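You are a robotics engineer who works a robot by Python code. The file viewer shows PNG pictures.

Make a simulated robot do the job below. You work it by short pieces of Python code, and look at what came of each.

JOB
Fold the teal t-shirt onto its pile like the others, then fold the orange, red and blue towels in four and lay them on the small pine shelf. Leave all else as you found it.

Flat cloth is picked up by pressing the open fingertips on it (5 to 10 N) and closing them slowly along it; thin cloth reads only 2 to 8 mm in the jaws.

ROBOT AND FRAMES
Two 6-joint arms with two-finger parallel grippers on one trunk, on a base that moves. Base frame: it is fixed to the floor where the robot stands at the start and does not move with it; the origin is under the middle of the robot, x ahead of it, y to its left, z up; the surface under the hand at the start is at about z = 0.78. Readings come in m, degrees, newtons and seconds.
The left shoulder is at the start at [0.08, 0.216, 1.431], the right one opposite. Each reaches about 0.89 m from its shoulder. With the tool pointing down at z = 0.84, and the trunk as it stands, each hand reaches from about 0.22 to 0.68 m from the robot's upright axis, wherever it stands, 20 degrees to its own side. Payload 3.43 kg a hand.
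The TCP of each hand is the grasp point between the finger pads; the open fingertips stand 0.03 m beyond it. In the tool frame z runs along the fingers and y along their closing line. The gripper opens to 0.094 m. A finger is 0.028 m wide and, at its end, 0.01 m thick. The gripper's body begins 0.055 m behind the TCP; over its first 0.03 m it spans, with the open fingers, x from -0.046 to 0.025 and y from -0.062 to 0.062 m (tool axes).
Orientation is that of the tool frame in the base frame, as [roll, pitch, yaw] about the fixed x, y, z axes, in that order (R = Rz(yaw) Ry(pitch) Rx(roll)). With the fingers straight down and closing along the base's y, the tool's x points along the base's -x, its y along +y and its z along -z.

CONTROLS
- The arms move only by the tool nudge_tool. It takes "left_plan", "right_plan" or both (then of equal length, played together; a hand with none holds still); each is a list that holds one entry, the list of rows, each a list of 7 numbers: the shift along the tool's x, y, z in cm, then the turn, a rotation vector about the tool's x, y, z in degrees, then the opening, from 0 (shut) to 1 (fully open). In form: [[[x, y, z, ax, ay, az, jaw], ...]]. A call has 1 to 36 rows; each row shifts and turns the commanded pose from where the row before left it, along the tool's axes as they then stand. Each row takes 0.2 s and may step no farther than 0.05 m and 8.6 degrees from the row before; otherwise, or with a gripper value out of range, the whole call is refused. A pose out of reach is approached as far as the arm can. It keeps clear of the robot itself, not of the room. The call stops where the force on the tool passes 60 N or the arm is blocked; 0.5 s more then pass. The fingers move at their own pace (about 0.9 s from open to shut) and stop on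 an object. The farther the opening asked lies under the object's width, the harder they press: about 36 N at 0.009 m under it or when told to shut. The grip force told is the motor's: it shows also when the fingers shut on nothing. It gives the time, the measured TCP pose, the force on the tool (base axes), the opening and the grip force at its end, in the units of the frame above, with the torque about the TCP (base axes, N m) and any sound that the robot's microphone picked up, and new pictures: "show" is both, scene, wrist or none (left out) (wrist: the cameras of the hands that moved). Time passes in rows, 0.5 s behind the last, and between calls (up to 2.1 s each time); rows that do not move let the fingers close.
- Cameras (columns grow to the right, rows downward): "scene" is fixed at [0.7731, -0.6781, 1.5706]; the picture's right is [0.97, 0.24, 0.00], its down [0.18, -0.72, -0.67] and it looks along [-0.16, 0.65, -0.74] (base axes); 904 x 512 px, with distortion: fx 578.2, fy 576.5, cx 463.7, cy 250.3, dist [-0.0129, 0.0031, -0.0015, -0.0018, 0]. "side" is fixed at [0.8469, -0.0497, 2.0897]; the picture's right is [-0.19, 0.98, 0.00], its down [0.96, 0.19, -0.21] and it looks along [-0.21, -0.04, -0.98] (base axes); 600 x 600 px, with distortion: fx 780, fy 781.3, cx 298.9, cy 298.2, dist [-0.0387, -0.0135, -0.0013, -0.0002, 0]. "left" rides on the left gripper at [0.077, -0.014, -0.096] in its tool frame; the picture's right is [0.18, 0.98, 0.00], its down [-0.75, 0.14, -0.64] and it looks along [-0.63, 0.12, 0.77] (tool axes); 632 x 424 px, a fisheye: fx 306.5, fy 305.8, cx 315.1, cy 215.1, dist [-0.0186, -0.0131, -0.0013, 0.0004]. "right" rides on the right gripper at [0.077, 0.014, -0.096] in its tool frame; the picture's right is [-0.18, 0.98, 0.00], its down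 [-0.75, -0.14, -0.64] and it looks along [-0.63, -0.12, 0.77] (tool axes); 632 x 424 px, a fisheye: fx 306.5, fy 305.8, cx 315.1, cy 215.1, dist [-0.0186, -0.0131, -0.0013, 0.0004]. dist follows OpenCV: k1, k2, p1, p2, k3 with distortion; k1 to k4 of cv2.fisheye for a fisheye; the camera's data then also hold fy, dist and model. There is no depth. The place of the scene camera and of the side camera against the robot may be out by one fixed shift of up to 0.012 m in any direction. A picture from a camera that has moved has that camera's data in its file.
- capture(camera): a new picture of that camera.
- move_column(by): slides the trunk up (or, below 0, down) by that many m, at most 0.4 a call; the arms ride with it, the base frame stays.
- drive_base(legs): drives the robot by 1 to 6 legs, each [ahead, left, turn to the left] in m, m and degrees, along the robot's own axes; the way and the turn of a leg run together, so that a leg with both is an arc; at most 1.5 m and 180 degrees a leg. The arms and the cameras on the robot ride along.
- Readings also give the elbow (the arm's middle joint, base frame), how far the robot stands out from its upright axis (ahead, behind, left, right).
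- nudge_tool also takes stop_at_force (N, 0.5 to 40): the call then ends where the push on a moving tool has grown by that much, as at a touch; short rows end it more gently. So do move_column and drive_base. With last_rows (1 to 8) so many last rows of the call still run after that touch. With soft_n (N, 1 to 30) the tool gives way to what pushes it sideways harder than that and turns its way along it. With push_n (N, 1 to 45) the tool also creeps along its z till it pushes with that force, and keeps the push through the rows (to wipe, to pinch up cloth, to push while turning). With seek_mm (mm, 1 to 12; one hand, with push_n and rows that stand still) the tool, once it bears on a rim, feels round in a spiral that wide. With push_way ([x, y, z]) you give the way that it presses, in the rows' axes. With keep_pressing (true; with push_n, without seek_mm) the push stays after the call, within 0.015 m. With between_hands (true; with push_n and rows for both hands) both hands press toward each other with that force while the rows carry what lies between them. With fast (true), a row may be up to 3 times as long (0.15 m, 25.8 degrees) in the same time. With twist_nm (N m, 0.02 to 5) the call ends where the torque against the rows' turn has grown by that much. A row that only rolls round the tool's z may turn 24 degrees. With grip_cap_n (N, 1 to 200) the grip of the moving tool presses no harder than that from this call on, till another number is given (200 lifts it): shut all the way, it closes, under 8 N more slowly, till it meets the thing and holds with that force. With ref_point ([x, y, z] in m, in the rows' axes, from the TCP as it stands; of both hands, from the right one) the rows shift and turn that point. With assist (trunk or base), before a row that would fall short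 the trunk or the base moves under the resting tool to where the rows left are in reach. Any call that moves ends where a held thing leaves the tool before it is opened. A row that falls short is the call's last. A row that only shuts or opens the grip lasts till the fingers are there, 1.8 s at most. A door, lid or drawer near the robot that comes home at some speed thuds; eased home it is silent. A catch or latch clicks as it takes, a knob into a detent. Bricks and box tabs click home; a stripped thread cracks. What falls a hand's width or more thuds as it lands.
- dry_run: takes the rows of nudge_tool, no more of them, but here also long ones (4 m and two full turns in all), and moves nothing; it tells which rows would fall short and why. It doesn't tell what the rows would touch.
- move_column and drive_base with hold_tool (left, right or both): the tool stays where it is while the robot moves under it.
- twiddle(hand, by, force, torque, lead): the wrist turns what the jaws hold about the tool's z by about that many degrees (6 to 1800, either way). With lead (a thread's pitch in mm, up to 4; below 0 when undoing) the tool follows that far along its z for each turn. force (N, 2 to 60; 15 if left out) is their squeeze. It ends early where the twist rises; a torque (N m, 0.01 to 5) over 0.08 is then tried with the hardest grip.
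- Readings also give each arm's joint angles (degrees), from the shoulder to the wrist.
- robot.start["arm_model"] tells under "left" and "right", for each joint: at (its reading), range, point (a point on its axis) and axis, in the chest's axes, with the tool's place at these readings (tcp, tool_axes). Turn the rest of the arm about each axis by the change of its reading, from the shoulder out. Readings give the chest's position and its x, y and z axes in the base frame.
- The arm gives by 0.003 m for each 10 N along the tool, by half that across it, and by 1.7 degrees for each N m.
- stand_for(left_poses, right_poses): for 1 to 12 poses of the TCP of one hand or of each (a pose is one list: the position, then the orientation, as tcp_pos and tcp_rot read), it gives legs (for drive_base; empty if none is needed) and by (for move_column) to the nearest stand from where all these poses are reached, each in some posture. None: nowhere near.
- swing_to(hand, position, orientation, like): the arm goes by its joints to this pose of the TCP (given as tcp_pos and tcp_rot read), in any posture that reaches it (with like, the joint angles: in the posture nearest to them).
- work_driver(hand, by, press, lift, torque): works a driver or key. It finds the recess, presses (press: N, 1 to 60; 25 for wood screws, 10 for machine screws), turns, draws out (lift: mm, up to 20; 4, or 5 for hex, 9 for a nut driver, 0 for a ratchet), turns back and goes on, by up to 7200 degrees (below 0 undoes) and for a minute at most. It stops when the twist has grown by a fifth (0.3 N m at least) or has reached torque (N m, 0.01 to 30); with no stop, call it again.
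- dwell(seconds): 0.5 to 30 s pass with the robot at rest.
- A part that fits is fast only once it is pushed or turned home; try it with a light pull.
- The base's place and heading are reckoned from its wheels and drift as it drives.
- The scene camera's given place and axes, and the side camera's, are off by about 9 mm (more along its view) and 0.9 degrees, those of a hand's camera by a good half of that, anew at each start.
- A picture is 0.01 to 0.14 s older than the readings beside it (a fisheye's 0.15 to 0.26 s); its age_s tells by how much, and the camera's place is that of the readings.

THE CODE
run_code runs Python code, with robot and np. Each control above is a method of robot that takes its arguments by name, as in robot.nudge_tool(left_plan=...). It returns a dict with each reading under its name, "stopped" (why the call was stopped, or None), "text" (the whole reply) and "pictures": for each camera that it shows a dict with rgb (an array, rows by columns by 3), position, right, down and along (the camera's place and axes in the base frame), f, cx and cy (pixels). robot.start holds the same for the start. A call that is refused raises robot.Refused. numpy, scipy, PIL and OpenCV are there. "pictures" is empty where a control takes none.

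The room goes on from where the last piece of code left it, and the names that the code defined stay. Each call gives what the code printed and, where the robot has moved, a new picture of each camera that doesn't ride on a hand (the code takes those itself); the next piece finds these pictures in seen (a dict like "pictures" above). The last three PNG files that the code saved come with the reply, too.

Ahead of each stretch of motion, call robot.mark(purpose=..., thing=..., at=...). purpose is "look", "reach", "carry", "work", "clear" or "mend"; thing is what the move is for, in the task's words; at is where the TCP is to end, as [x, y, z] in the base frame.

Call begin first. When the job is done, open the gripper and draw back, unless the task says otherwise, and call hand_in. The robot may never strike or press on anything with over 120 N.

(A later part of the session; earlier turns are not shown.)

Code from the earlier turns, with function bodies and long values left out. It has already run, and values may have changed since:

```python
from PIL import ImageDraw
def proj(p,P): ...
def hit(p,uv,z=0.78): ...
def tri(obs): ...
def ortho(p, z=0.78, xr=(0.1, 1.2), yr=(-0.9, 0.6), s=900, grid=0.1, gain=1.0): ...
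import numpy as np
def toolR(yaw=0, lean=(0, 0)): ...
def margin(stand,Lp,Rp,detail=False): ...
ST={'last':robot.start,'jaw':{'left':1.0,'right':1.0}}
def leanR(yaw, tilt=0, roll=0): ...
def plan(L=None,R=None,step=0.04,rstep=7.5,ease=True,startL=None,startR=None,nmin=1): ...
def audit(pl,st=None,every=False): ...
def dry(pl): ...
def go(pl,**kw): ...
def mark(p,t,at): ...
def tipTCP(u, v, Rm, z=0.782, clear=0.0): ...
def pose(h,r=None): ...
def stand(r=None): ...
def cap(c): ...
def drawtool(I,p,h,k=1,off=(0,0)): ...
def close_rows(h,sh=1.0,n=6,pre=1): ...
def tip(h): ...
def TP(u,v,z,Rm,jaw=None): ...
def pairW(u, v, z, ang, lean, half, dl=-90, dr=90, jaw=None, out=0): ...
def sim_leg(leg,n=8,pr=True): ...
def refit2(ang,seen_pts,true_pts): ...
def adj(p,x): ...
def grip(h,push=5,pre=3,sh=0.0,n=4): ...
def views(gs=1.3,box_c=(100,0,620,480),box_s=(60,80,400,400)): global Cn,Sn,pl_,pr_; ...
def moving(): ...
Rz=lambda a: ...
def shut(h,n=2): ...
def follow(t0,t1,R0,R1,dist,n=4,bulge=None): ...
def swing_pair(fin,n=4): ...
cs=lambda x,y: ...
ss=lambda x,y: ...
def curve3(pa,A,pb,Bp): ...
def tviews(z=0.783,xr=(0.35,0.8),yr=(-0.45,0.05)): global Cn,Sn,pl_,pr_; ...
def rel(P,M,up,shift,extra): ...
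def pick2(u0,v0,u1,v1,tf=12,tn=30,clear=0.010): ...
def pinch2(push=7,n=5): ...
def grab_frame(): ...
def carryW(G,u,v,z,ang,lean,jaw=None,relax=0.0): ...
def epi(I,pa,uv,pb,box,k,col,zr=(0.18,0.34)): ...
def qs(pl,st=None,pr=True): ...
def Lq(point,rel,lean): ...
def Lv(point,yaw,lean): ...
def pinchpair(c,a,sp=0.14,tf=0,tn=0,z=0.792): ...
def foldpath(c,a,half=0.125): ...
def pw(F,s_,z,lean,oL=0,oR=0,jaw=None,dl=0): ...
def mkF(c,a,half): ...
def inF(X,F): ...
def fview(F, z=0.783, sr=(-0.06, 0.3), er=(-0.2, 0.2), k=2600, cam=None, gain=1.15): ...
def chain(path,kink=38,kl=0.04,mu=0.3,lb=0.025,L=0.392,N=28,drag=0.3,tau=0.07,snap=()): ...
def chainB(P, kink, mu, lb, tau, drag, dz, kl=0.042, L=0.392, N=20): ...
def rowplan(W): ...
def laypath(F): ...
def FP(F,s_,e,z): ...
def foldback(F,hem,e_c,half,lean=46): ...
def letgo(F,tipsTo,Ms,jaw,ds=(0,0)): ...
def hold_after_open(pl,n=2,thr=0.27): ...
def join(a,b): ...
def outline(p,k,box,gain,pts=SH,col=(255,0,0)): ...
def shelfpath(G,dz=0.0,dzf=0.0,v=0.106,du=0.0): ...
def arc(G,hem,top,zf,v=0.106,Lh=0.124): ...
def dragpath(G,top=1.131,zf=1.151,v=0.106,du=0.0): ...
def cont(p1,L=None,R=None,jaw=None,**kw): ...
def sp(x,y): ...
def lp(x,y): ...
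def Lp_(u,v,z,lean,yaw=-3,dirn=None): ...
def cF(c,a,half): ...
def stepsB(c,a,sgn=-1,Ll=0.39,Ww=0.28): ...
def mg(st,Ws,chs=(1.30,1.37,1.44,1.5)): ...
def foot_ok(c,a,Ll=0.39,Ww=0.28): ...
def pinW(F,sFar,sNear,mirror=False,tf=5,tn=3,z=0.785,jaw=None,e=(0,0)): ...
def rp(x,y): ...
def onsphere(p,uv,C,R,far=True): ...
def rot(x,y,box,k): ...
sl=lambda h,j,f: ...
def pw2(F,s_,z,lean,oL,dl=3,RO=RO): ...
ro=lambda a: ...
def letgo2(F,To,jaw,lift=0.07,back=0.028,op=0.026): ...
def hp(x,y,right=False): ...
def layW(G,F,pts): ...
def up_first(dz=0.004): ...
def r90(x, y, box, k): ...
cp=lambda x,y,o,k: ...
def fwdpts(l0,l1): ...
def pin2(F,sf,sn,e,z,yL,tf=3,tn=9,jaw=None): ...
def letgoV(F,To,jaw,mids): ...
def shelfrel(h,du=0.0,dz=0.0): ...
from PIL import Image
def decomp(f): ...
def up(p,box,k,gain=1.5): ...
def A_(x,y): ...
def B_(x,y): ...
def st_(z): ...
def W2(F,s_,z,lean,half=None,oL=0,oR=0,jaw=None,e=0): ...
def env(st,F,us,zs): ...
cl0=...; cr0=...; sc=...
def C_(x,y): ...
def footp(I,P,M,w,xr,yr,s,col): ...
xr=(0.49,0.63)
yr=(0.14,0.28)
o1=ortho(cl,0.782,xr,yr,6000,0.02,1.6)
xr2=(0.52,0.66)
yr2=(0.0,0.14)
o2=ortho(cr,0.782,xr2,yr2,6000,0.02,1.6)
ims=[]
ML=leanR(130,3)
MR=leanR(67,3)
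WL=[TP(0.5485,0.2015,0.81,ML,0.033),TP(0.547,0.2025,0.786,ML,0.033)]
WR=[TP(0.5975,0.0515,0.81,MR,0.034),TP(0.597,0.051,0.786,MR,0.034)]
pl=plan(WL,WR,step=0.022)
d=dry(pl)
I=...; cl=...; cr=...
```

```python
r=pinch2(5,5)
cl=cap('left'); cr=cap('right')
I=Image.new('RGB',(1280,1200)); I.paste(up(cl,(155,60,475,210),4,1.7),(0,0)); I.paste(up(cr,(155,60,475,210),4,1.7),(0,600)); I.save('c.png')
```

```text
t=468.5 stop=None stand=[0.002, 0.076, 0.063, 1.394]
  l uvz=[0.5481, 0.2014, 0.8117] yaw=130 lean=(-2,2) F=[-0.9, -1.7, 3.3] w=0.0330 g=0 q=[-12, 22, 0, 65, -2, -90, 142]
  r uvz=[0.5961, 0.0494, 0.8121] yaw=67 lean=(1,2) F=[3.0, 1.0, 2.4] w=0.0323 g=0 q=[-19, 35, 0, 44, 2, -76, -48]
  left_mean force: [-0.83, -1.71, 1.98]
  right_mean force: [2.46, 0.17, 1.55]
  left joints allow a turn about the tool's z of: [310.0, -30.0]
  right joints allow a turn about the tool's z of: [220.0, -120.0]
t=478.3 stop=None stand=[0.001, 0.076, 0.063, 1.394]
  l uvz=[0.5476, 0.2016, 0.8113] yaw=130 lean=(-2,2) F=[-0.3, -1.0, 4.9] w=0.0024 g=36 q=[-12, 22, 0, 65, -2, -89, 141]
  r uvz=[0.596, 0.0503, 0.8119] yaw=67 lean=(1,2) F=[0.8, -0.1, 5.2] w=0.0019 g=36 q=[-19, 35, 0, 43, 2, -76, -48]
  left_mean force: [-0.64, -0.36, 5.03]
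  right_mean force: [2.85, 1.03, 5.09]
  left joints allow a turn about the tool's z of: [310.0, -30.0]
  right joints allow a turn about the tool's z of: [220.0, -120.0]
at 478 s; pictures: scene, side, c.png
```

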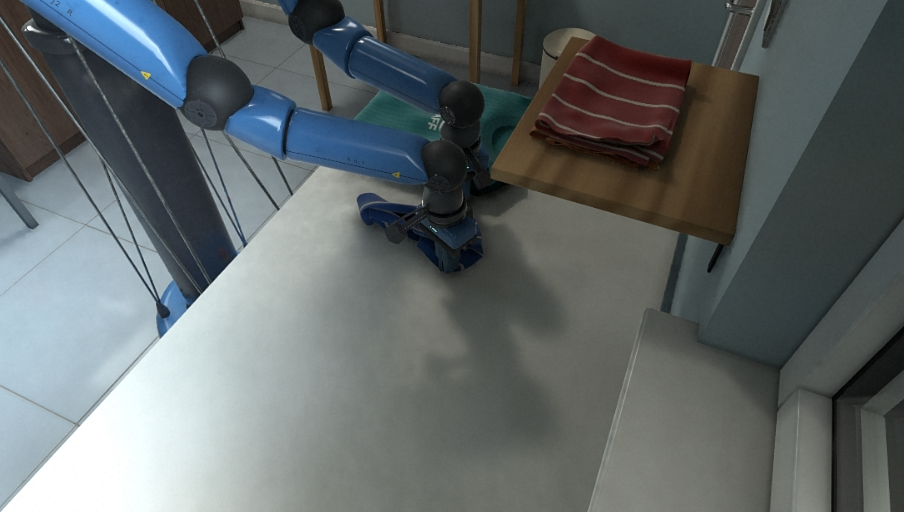

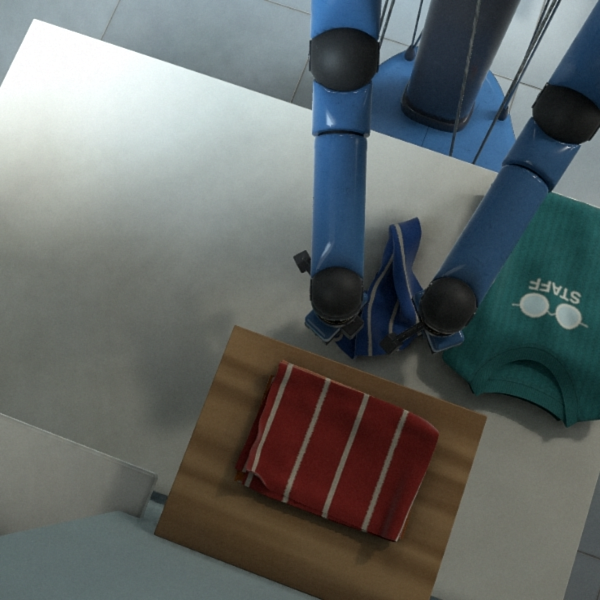

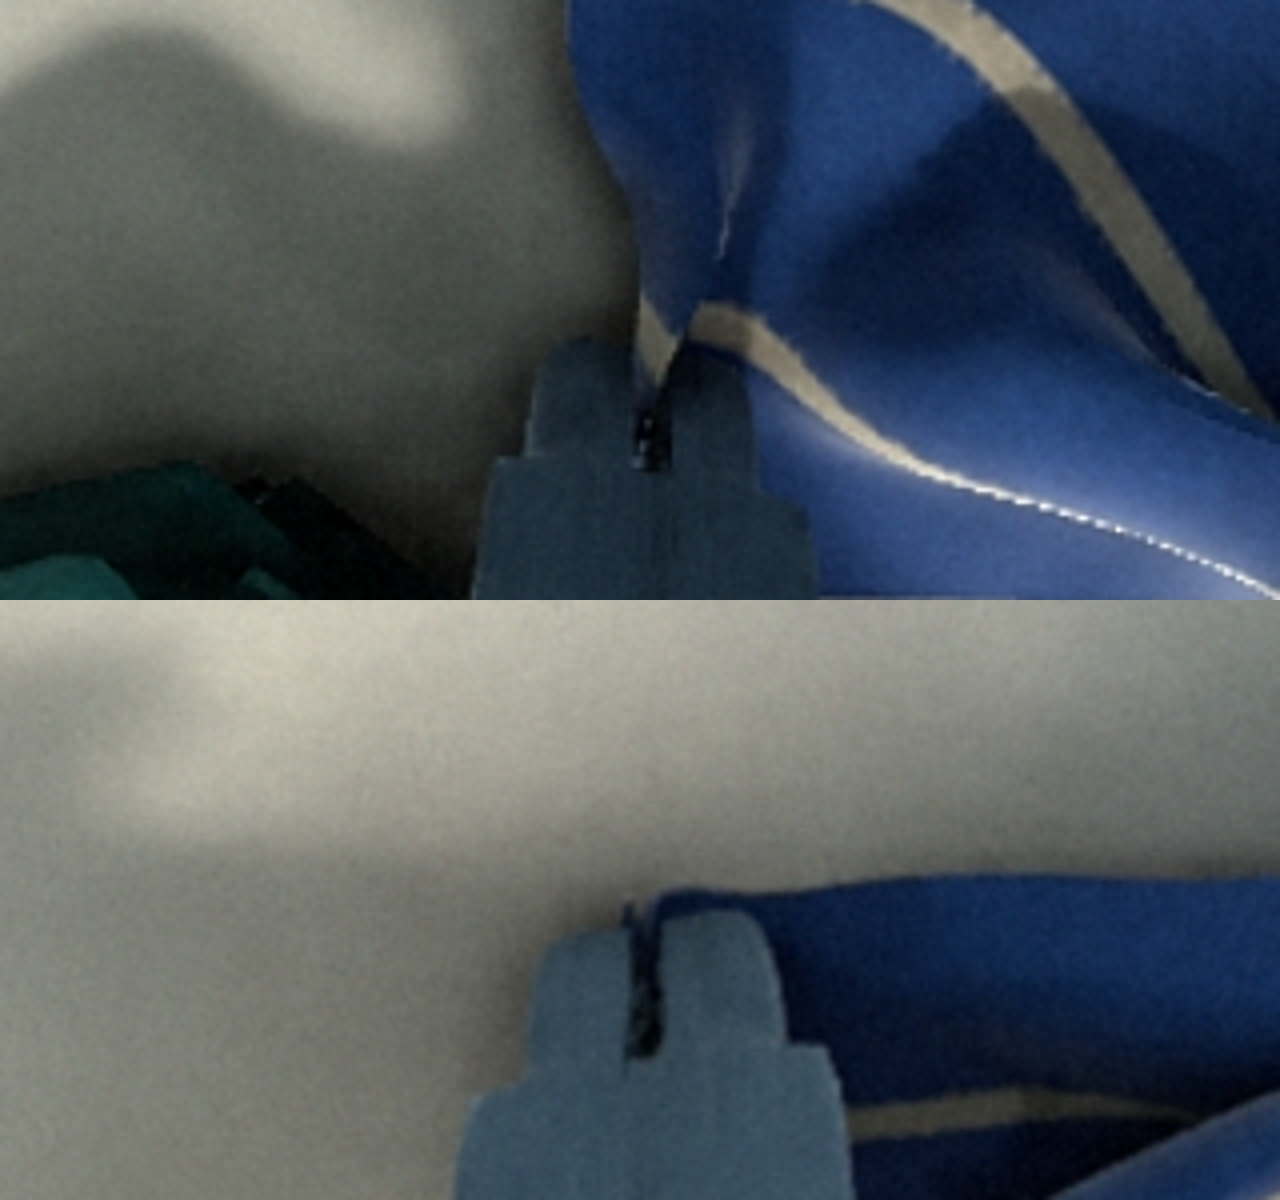

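```python
FB=cF((0.52,0.035),5,0.114)
Wh=W2(FB,0.132,1.215,50)
WL=[TP(0.548,0.196,0.85,toolR(123,(2,0))),TP(0.572,0.175,1.0,toolR(104,(24,0))),TP(0.61,0.163,1.125,toolR(96,(41,0))),Wh[0]]
WR=[TP(0.597,0.034,0.85,toolR(73,(2,0))),TP(0.604,-0.032,1.0,toolR(90,(24,0))),TP(0.632,-0.062,1.125,toolR(95,(41,0))),Wh[1]]
pl=cont(up_first(0.005),WL,WR,step=0.028); audit(pl); d=dry(pl)
tl=pl['left']['P']+0.03*pl['left']['M'][:,:,2]; tr=pl['right']['P']+0.03*pl['right']['M'][:,:,2]; print(np.linalg.norm(tl-tr,axis=1).round(3))
if 'every row' in d['text']:
    mark('work','blue towel',(Wh[0][0]+Wh[1][0])/2)
    r=go(pl)
    cl=cap('left'); cr=cap('right'); sc=cap('scene'); sd=cap('side')
    I=Image.new('RGB',(1264,1696)); I.paste(up(cl,(0,0,632,424),2,1.4),(0,0)); I.paste(up(cr,(0,0,632,424),2,1.4),(0,848)); I.save('c.png')
    up(sc,(330,0,650,340),4,1.6).save('a.png')
```

```text
rows 19 tightest [((0.021, 0), 'rightreach'), ((0.027, 2), 'two'), ((0.042, 12), 'leftj6'), ((0.05, 12), 'rightj6'), ((0.06, 10), 'leftcol')]
DRY every row is in reach
[0.159 0.159 0.161 0.165 0.17  0.177 0.184 0.191 0.198 0.205 0.21  0.214
 0.219 0.222 0.225 0.226 0.227 0.228 0.228 0.228]
t=483.2 stop=None stand=[0.002, 0.076, 0.063, 1.394]
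  l uvz=[0.6197, 0.1562, 1.2322] yaw=95 lean=(50,7) F=[-2.3, -3.1, -2.7] w=0.0024 g=36 q=[-22, 32, 0, 119, -21, -103, 103]
  r uvz=[0.6373, -0.0707, 1.232] yaw=95 lean=(50,6) F=[1.7, 1.7, -3.9] w=0.0018 g=36 q=[-8, 31, 0, 121, -2, -101, -88]
  left joints allow a turn about the tool's z of: [270.0, -70.0]
  right joints allow a turn about the tool's z of: [260.0, -80.0]
at 484 s; pictures: scene, side, c.png, a.png
```

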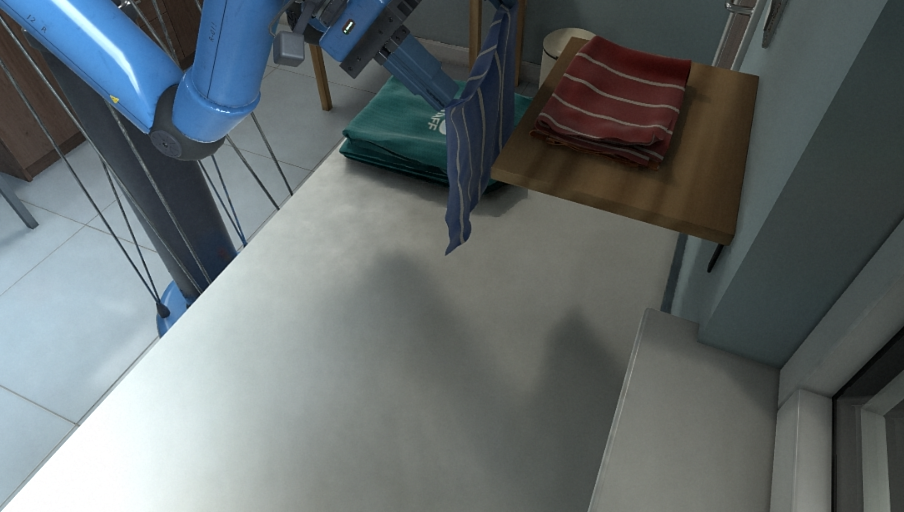

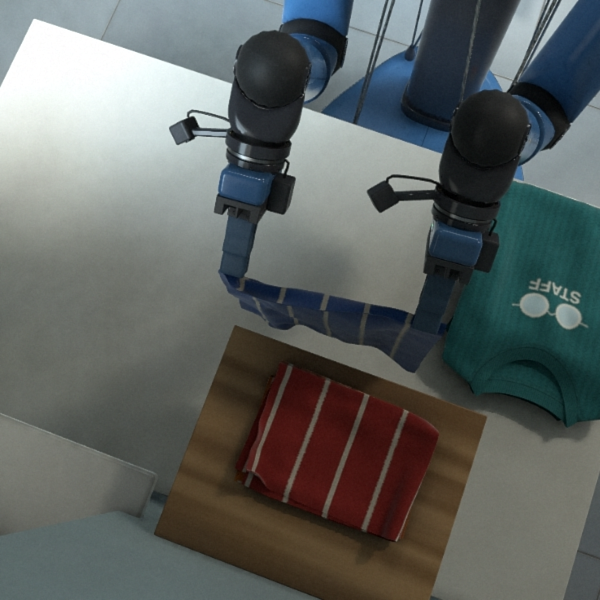

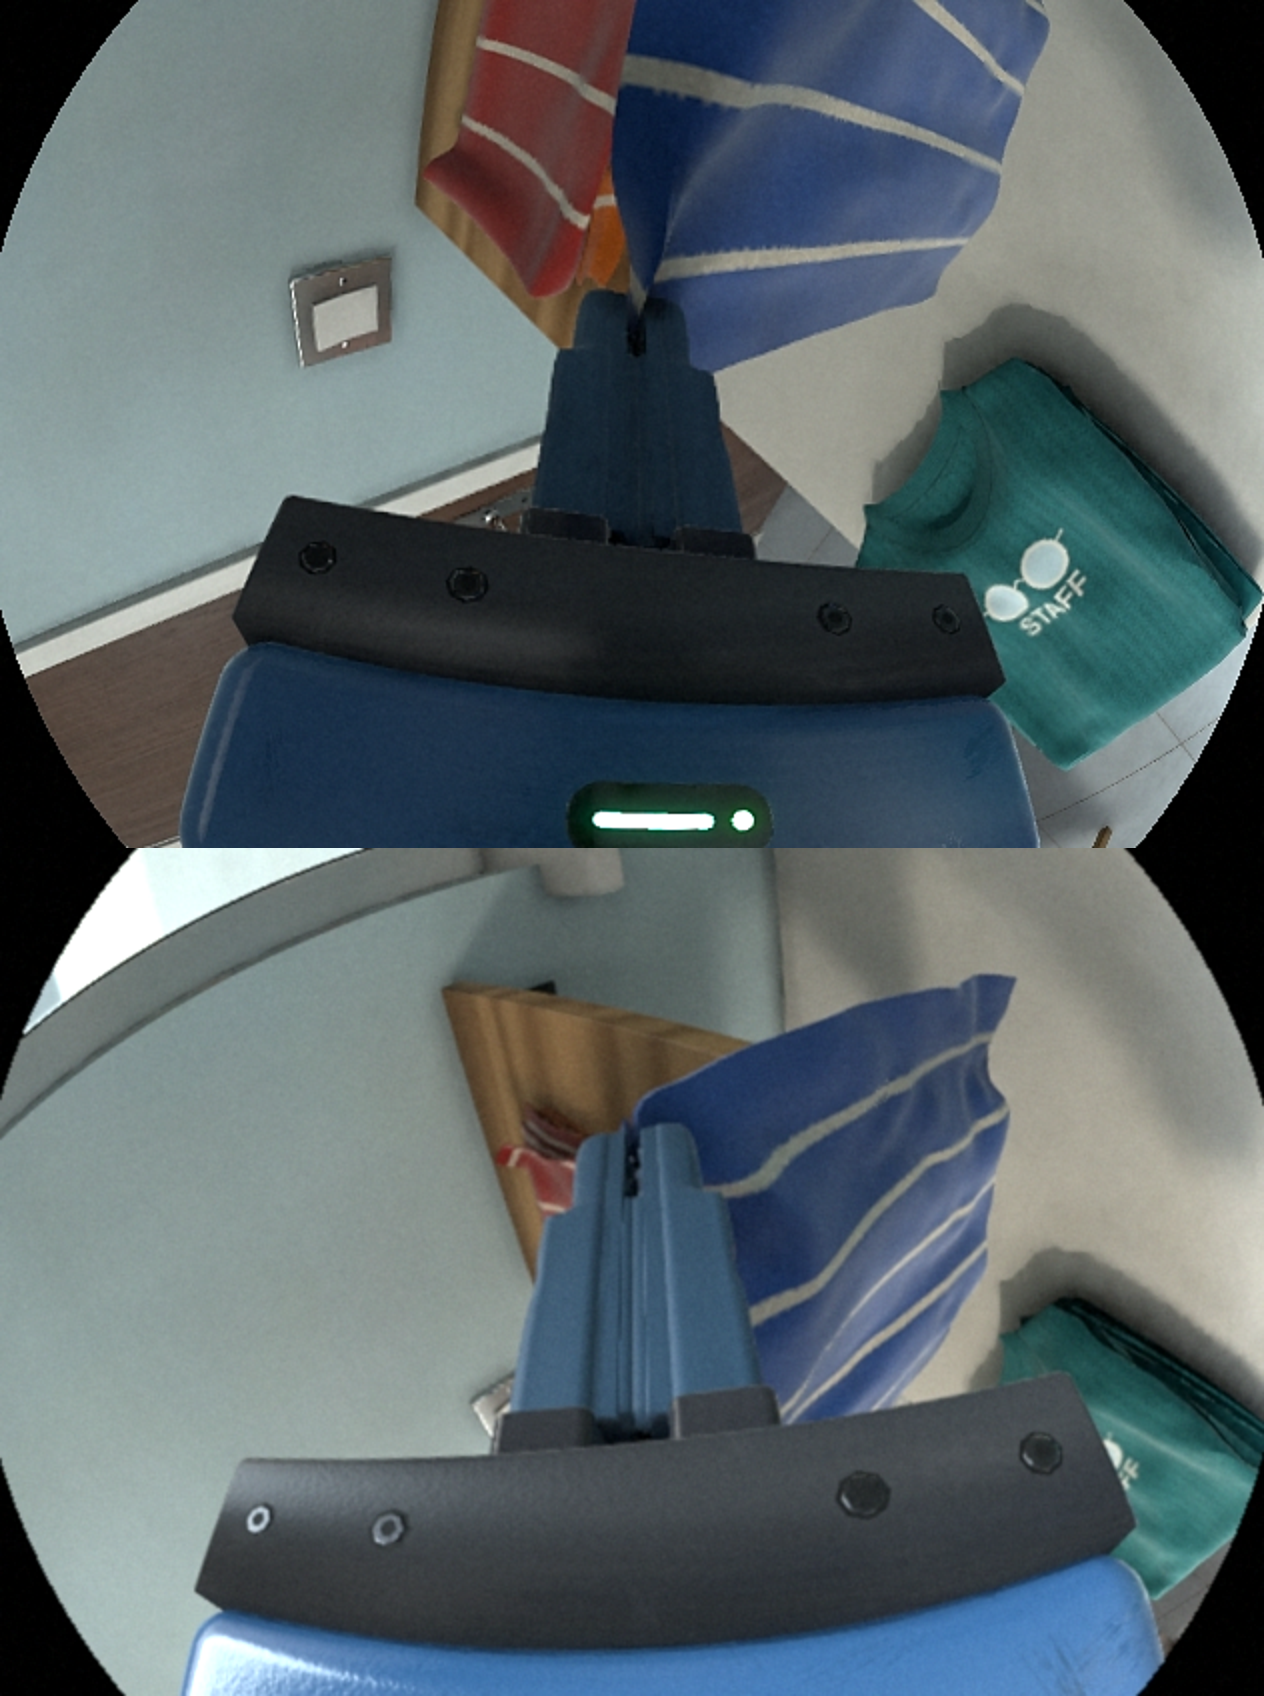

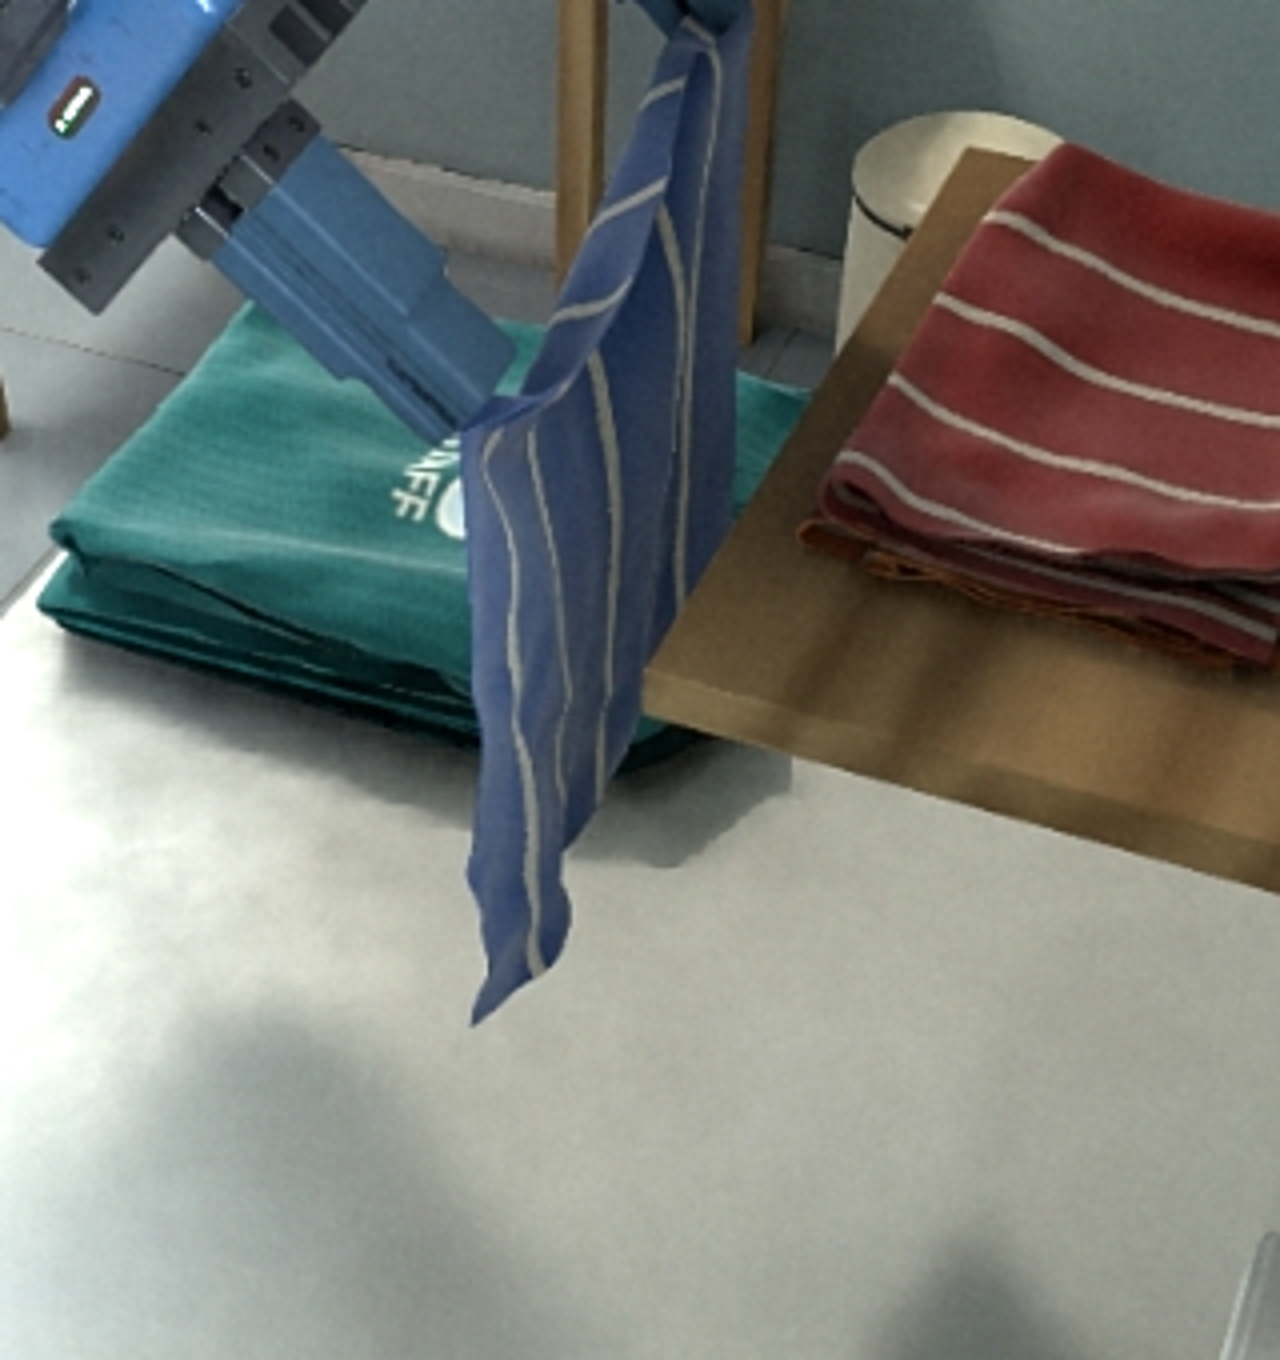

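```python
print(tri([(sc,(330+472.5/4-.5,1025.5/4-.5)),(cr,C_(1016,978))]))
print(tip('left'),tip('right'))
sc2=cap('scene'); sd2=cap('side'); cr2=cap('right'); cl2=cap('left')
I=Image.new('RGB',(1900,1400)); I.paste(up(sc2,(420,0,540,280),5,1.6),(0,0)); I.paste(up(sd2,(205,255,465,385),5,1.8),(600,0)); I.paste(up(cr2,(300,40,560,190),5,1.5),(600,650)); I.save('a.png')
```

```text
(array([ 0.65002523, -0.07314411,  0.96733063]), [0.005791068349210265, 0.005791477263109322])
[0.64253528 0.15843787 1.21291684] [ 0.66027164 -0.06864982  1.21283699]
at 485 s; pictures: a.png
```

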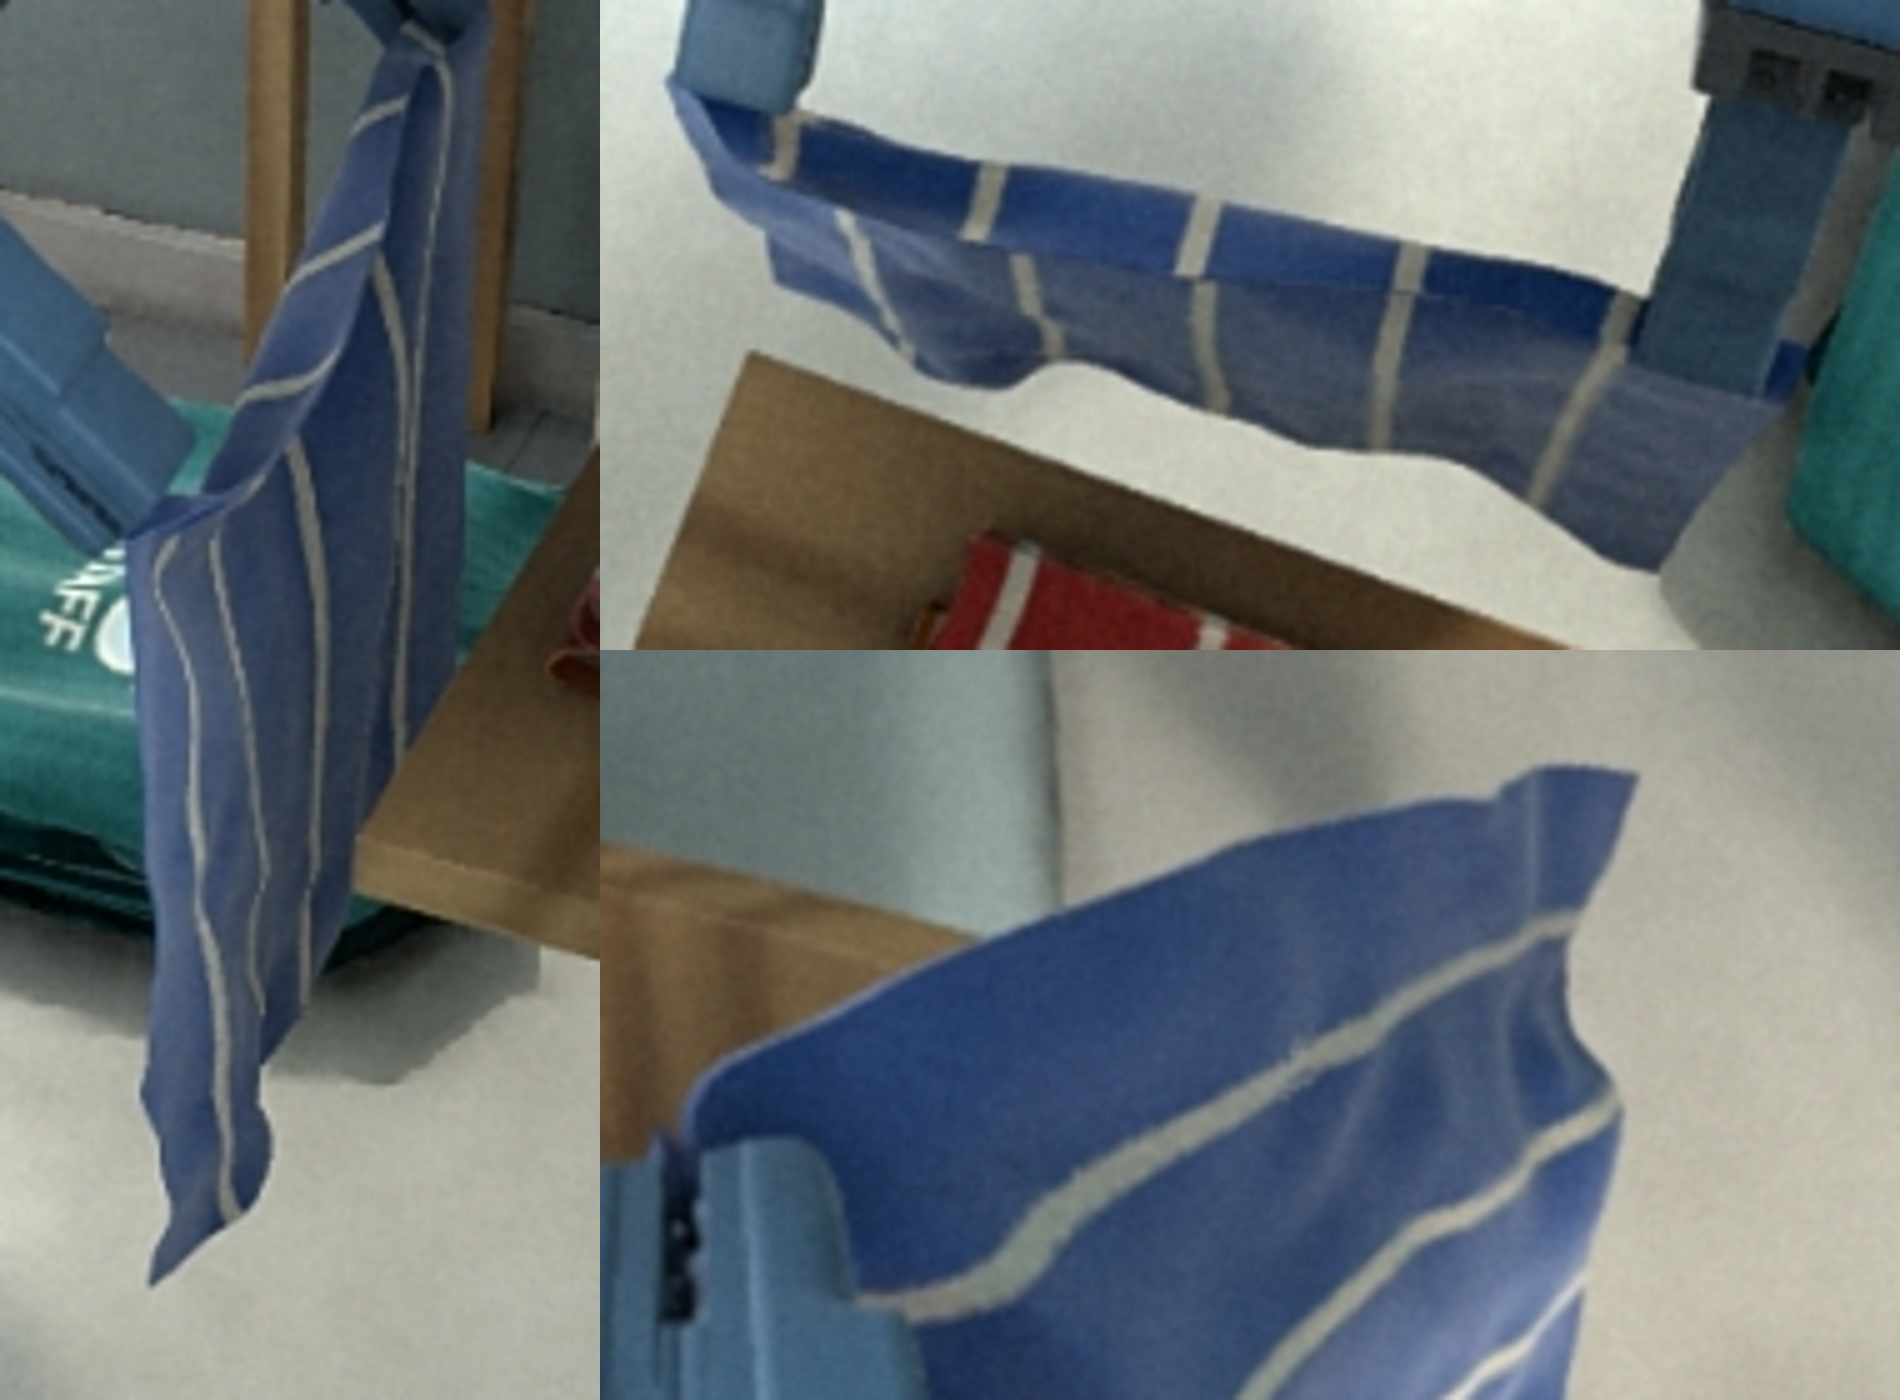

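```python
def S5(x,y): return (420+(x+.5)/5-.5,(y+.5)/5-.5)
def D5(x,y): return (205+(x-600+.5)/5-.5,255+(y+.5)/5-.5)
def R5(x,y): return (300+(x-600+.5)/5-.5,40+(y-650+.5)/5-.5)
print('corner R',tri([(sc2,S5(150,1287)),(sd2,D5(773,282))]),tri([(sc2,S5(150,1287)),(cr2,R5(1638,775))]))
print('stripe R',tri([(sc2,S5(235,1220)),(sd2,D5(912,360))]),tri([(sc2,S5(235,1220)),(cr2,R5(1577,920))]))
print('corner L',tri([(sd2,D5(1660,572)),(cl,C_(932,298))]))
print('stripe L',tri([(sd2,D5(1537,505)),(cl,C_(966,241))]))
print('stripe mid',tri([(sd2,D5(1222,412)),(cl,C_(1022,92))]),tri([(sd2,D5(1222,412)),(sc2,S5(303,1003))]))
print('flap edge mid',tri([(sd2,D5(1190,275)),(sc2,S5(380,232))]),'ridge',tri([(sd2,D5(1210,200)),(sc2,S5(292,282))]))
```

```text
corner R (array([ 0.66166868, -0.07781636,  0.97943904]), [0.0011299350335193126, 0.0011329962877988614]) (array([ 0.65197717, -0.07210822,  0.96446285]), [0.006280271227567524, 0.006280253319261418])
stripe R (array([ 0.66728073, -0.03329865,  0.9639432 ]), [0.0008293714021770539, 0.0008337065699163954]) (array([ 0.66269057, -0.0335065 ,  0.95827185]), [0.0046605204713719844, 0.004660897881150053])
corner L (array([0.65094631, 0.19462242, 0.96048879]), [0.002007614907767619, 0.0020075656234808284])
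stripe L (array([0.64680939, 0.15260556, 0.96768493]), [0.00014416532458546937, 0.00014417507825261762])
stripe mid (array([0.65320933, 0.05869887, 0.97281853]), [0.0011842597572473703, 0.0011840231283497646]) (array([0.65089748, 0.0573582 , 0.96305379]), [0.000589704067799288, 0.0005827874544452805])
flap edge mid (array([0.66813728, 0.04528254, 1.22274427]), [0.0007201936968530519, 0.000717130021021109]) ridge (array([0.64703246, 0.04315531, 1.20661327]), [0.0002665994398368943, 0.0002568008102994264])
at 485 s; pictures: none, as the robot has not moved
```

```python
def pinM(F,sf,sn,e=(0,0),z=0.787,tf=8,tn=8,jaw=None):
    a=F['a']; ML=leanR(a,tn); MR=leanR(a+180,tf)
    return [(tipTCP(*FP(F,sn,e[0],0)[:2],ML,z),ML,jaw),(tipTCP(*FP(F,sf,e[1],0)[:2],MR,z),MR,jaw)]
S=stand()
w=pinM(cF((0.45,0.03),0,0.114),0.12,0.02); print(w[0][1][:,2].round(2),w[1][1][:,2].round(2),w[0][0],w[1][0])
res=[]
for a in (0,-10,-20,-30,-40):
  for uc in (0.40,0.43,0.46,0.49):
    for vc in (-0.02,0.01,0.04,0.06):
        F=cF((uc,vc),a,0.114)
        m1=margin(S,*pinM(F,0.121,0.019,tf=8,tn=8),True)
        m2=margin(S,*W2(F,-0.085,0.87,35),True)
        m3=margin(S,*W2(F,0.11,0.795,0),True)
        res.append((min(m1[0][0],m2[0][0],m3[0][0]),a,uc,vc,m1[:2],m2[0],m3[0]))
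res.sort(key=lambda x:-x[0])
for x in res[:14]: print(x)
for a in (0,-10): print(max([x for x in res if x[1]==a],key=lambda x:x[0]))
```

```text
[ 0.14  0.   -0.99] [-0.14  0.   -0.99] [0.46582481 0.03       0.81837812] [0.57417519 0.03       0.81837812]
(0.009, -20, 0.46, 0.06, [(0.009, 'two'), (0.024, 'rightreach')], (0.021, 'rightcol'), (0.027, 'leftreach'))
(0.008, -30, 0.43, 0.01, [(0.009, 'two'), (0.033, 'leftcol')], (0.008, 'rightcol'), (0.019, 'leftreach'))
(0.007, -20, 0.43, 0.06, [(0.007, 'two'), (0.039, 'leftcol')], (0.007, 'rightcol'), (0.05, 'leftreach'))
(0.007, -30, 0.46, 0.06, [(0.023, 'two'), (0.038, 'rightreach')], (0.007, 'rightcol'), (0.012, 'leftreach'))
(0.006, -30, 0.46, 0.04, [(0.018, 'two'), (0.04, 'leftcol')], (0.013, 'rightcol'), (0.006, 'leftreach'))
(0.003, -20, 0.46, 0.04, [(0.003, 'two'), (0.028, 'rightreach')], (0.028, 'rightcol'), (0.021, 'leftreach'))
(0.001, -20, 0.43, 0.04, [(0.001, 'two'), (0.037, 'leftcol')], (0.014, 'rightcol'), (0.045, 'leftreach'))
(0.001, -30, 0.43, -0.02, [(0.001, 'two'), (0.029, 'leftcol')], (0.021, 'rightcol'), (0.008, 'leftreach'))
(0.0, -20, 0.49, 0.06, [(0.0, 'rightreach'), (0.017, 'two')], (0.031, 'rightcol'), (0.003, 'leftreach'))
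(-0.0, -30, 0.4, -0.02, [(0.001, 'two'), (0.025, 'leftcol')], (-0.0, 'rightcol'), (0.03, 'leftreach'))
(-0.002, -10, 0.46, 0.06, [(-0.002, 'two'), (0.013, 'rightreach')], (0.04, 'rightcol'), (0.043, 'leftreach'))
(-0.002, -20, 0.49, 0.04, [(0.004, 'rightreach'), (0.012, 'two')], (0.037, 'rightcol'), (-0.002, 'leftreach'))
(-0.002, -30, 0.43, 0.04, [(0.017, 'two'), (0.037, 'leftcol')], (-0.002, 'rightcol'), (0.029, 'leftreach'))
(-0.004, -10, 0.49, 0.01, [(-0.004, 'two'), (-0.001, 'rightreach')], (0.048, 'leftcol'), (0.007, 'leftreach'))
(-0.008, 0, 0.46, 0.06, [(-0.008, 'two'), (0.003, 'rightreach')], (0.044, 'leftcol'), (0.062, 'leftreach'))
(-0.002, -10, 0.46, 0.06, [(-0.002, 'two'), (0.013, 'rightreach')], (0.04, 'rightcol'), (0.043, 'leftreach'))
at 485 s; pictures: none, as the robot has not moved
```

```python
FB=cF((0.447,0.045),-25,0.114)
Fm=cF((0.635,0.005),-10,0.114)
Ws=[W2(Fm,0.0,1.125,47)]+[W2(FB,s_,0.78+h,l) for s_,h,l in ((0.198,0.275,44),(0.178,0.246,43),(0.125,0.226,41),(0.072,0.196,39),(0.012,0.155,36),(-0.05,0.102,32),(-0.085,0.062,29))]
WL=[w[0] for w in Ws]; WR=[w[1] for w in Ws]
pl=plan(WL,WR,step=0.022); audit(pl); d=dry(pl)
tl=pl['left']['P']+0.03*pl['left']['M'][:,:,2]; tr=pl['right']['P']+0.03*pl['right']['M'][:,:,2]; print(np.linalg.norm(tl-tr,axis=1).round(3)); print(tl[:12].round(3))
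print(margin(stand(),*pinM(FB,0.121,0.019),True),margin(stand(),*W2(FB,0.11,0.795,0),True))
```

```text
rows 27 tightest [((0.024, 27), 'rightcol'), ((0.036, 10), 'leftshelf'), ((0.045, 22), 'leftcol'), ((0.046, 0), 'leftj6'), ((0.055, 0), 'rightj6')]
DRY every row is in reach
[0.228 0.228 0.228 0.228 0.228 0.228 0.228 0.227 0.226 0.227 0.229 0.228
 0.228 0.228 0.228 0.228 0.228 0.228 0.228 0.228 0.228 0.228 0.228 0.228
 0.228 0.228 0.228 0.228]
[[0.643 0.158 1.213]
 [0.643 0.155 1.203]
 [0.646 0.147 1.184]
 [0.648 0.139 1.166]
 [0.651 0.13  1.148]
 [0.654 0.12  1.13 ]
 [0.658 0.108 1.112]
 [0.663 0.095 1.095]
 [0.669 0.081 1.08 ]
 [0.674 0.068 1.063]
 [0.672 0.066 1.044]
 [0.659 0.072 1.028]]
[(0.011, 'two'), (0.039, 'leftcol'), (0.044, 'rightreach')] [(0.025, 'leftreach'), (0.064, 'rightcol'), (0.075, 'leftcol')]
at 485 s; pictures: scene, side
```

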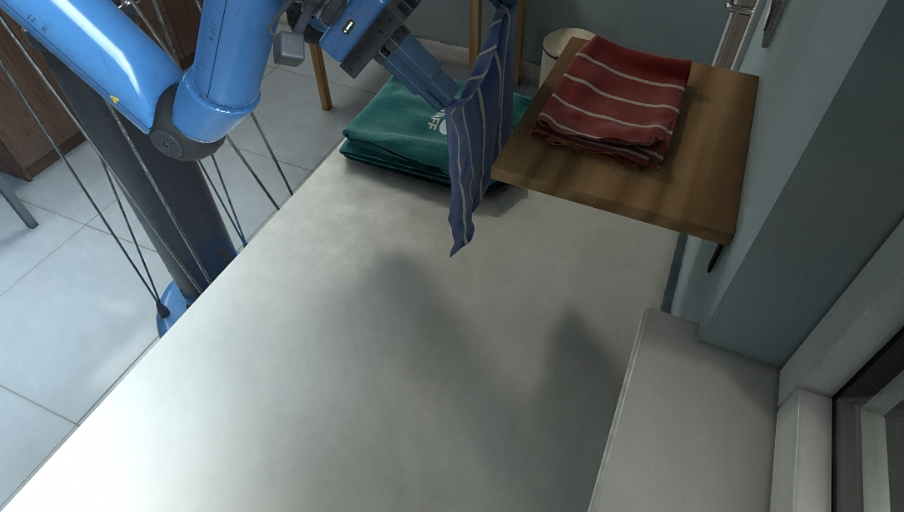

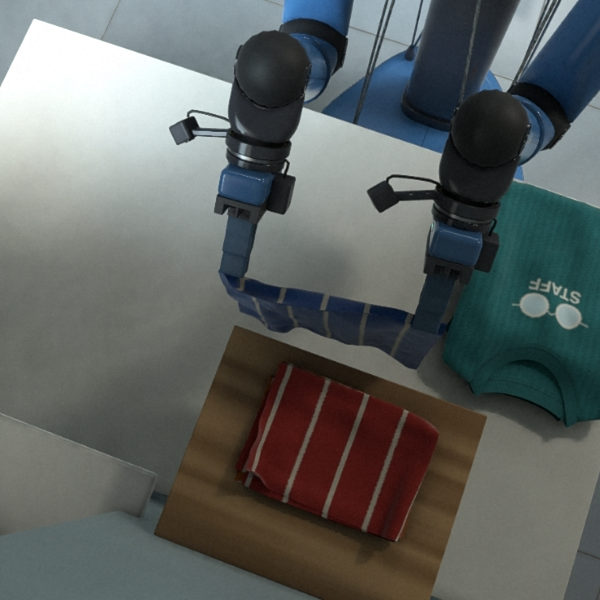

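```python
Ws=[W2(cF((0.635,0.008),-10,0.114),0.0,1.17,48),W2(FB,0.186,1.105,46)]+[W2(FB,s_,0.78+h,l) for s_,h,l in ((0.194,0.272,44),(0.176,0.245,43),(0.125,0.226,41),(0.072,0.196,39),(0.012,0.155,36),(-0.05,0.102,32),(-0.085,0.062,29))]
WL=[w[0] for w in Ws]; WR=[w[1] for w in Ws]
pl=plan(WL,WR,step=0.022); audit(pl); d=dry(pl)
if 'every row' in d['text']:
    mark('work','blue towel',(WL[-1][0]+WR[-1][0])/2)
    r=go(pl)
    cl=cap('left'); cr=cap('right'); sc=cap('scene'); sd=cap('side')
    I=Image.new('RGB',(1264,1696)); I.paste(up(cl,(0,0,632,424),2,1.4),(0,0)); I.paste(up(cr,(0,0,632,424),2,1.4),(0,848)); I.save('c.png')
    a_=fview(FB,0.782,(-0.12,0.22),(-0.19,0.19),2400,sd,1.4); b_=fview(FB,0.782,(-0.12,0.22),(-0.19,0.19),2400,sc,1.5)
    I=Image.new('RGB',(a_.width*2,a_.height)); I.paste(a_,(0,0)); I.paste(b_,(a_.width,0)); I.save('a.png')
    print(inF(tip('left'),FB),inF(tip('right'),FB))
```

```text
rows 27 tightest [((0.024, 27), 'rightcol'), ((0.039, 10), 'leftshelf'), ((0.045, 22), 'leftcol'), ((0.046, 0), 'leftj6'), ((0.048, 3), 'rightj6')]
DRY every row is in reach
t=490.6 stop=None stand=[0.002, 0.076, 0.063, 1.394]
  l uvz=[0.4033, 0.1893, 0.869] yaw=65 lean=(27,-13) F=[0.5, -1.4, -0.4] w=0.0024 g=36 q=[-15, -19, 0, 117, 5, -70, 79]
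  r uvz=[0.3076, -0.017, 0.8694] yaw=65 lean=(27,-13) F=[2.6, 1.2, -0.6] w=0.0018 g=36 q=[-50, -23, 0, 120, -28, -89, -16]
  left joints allow a turn about the tool's z of: [250.0, -90.0]
  right joints allow a turn about the tool's z of: [180.0, -150.0]
[-0.086  0.112  0.843] [-0.086 -0.115  0.843]
at 491 s; pictures: scene, side, c.png, a.png
```

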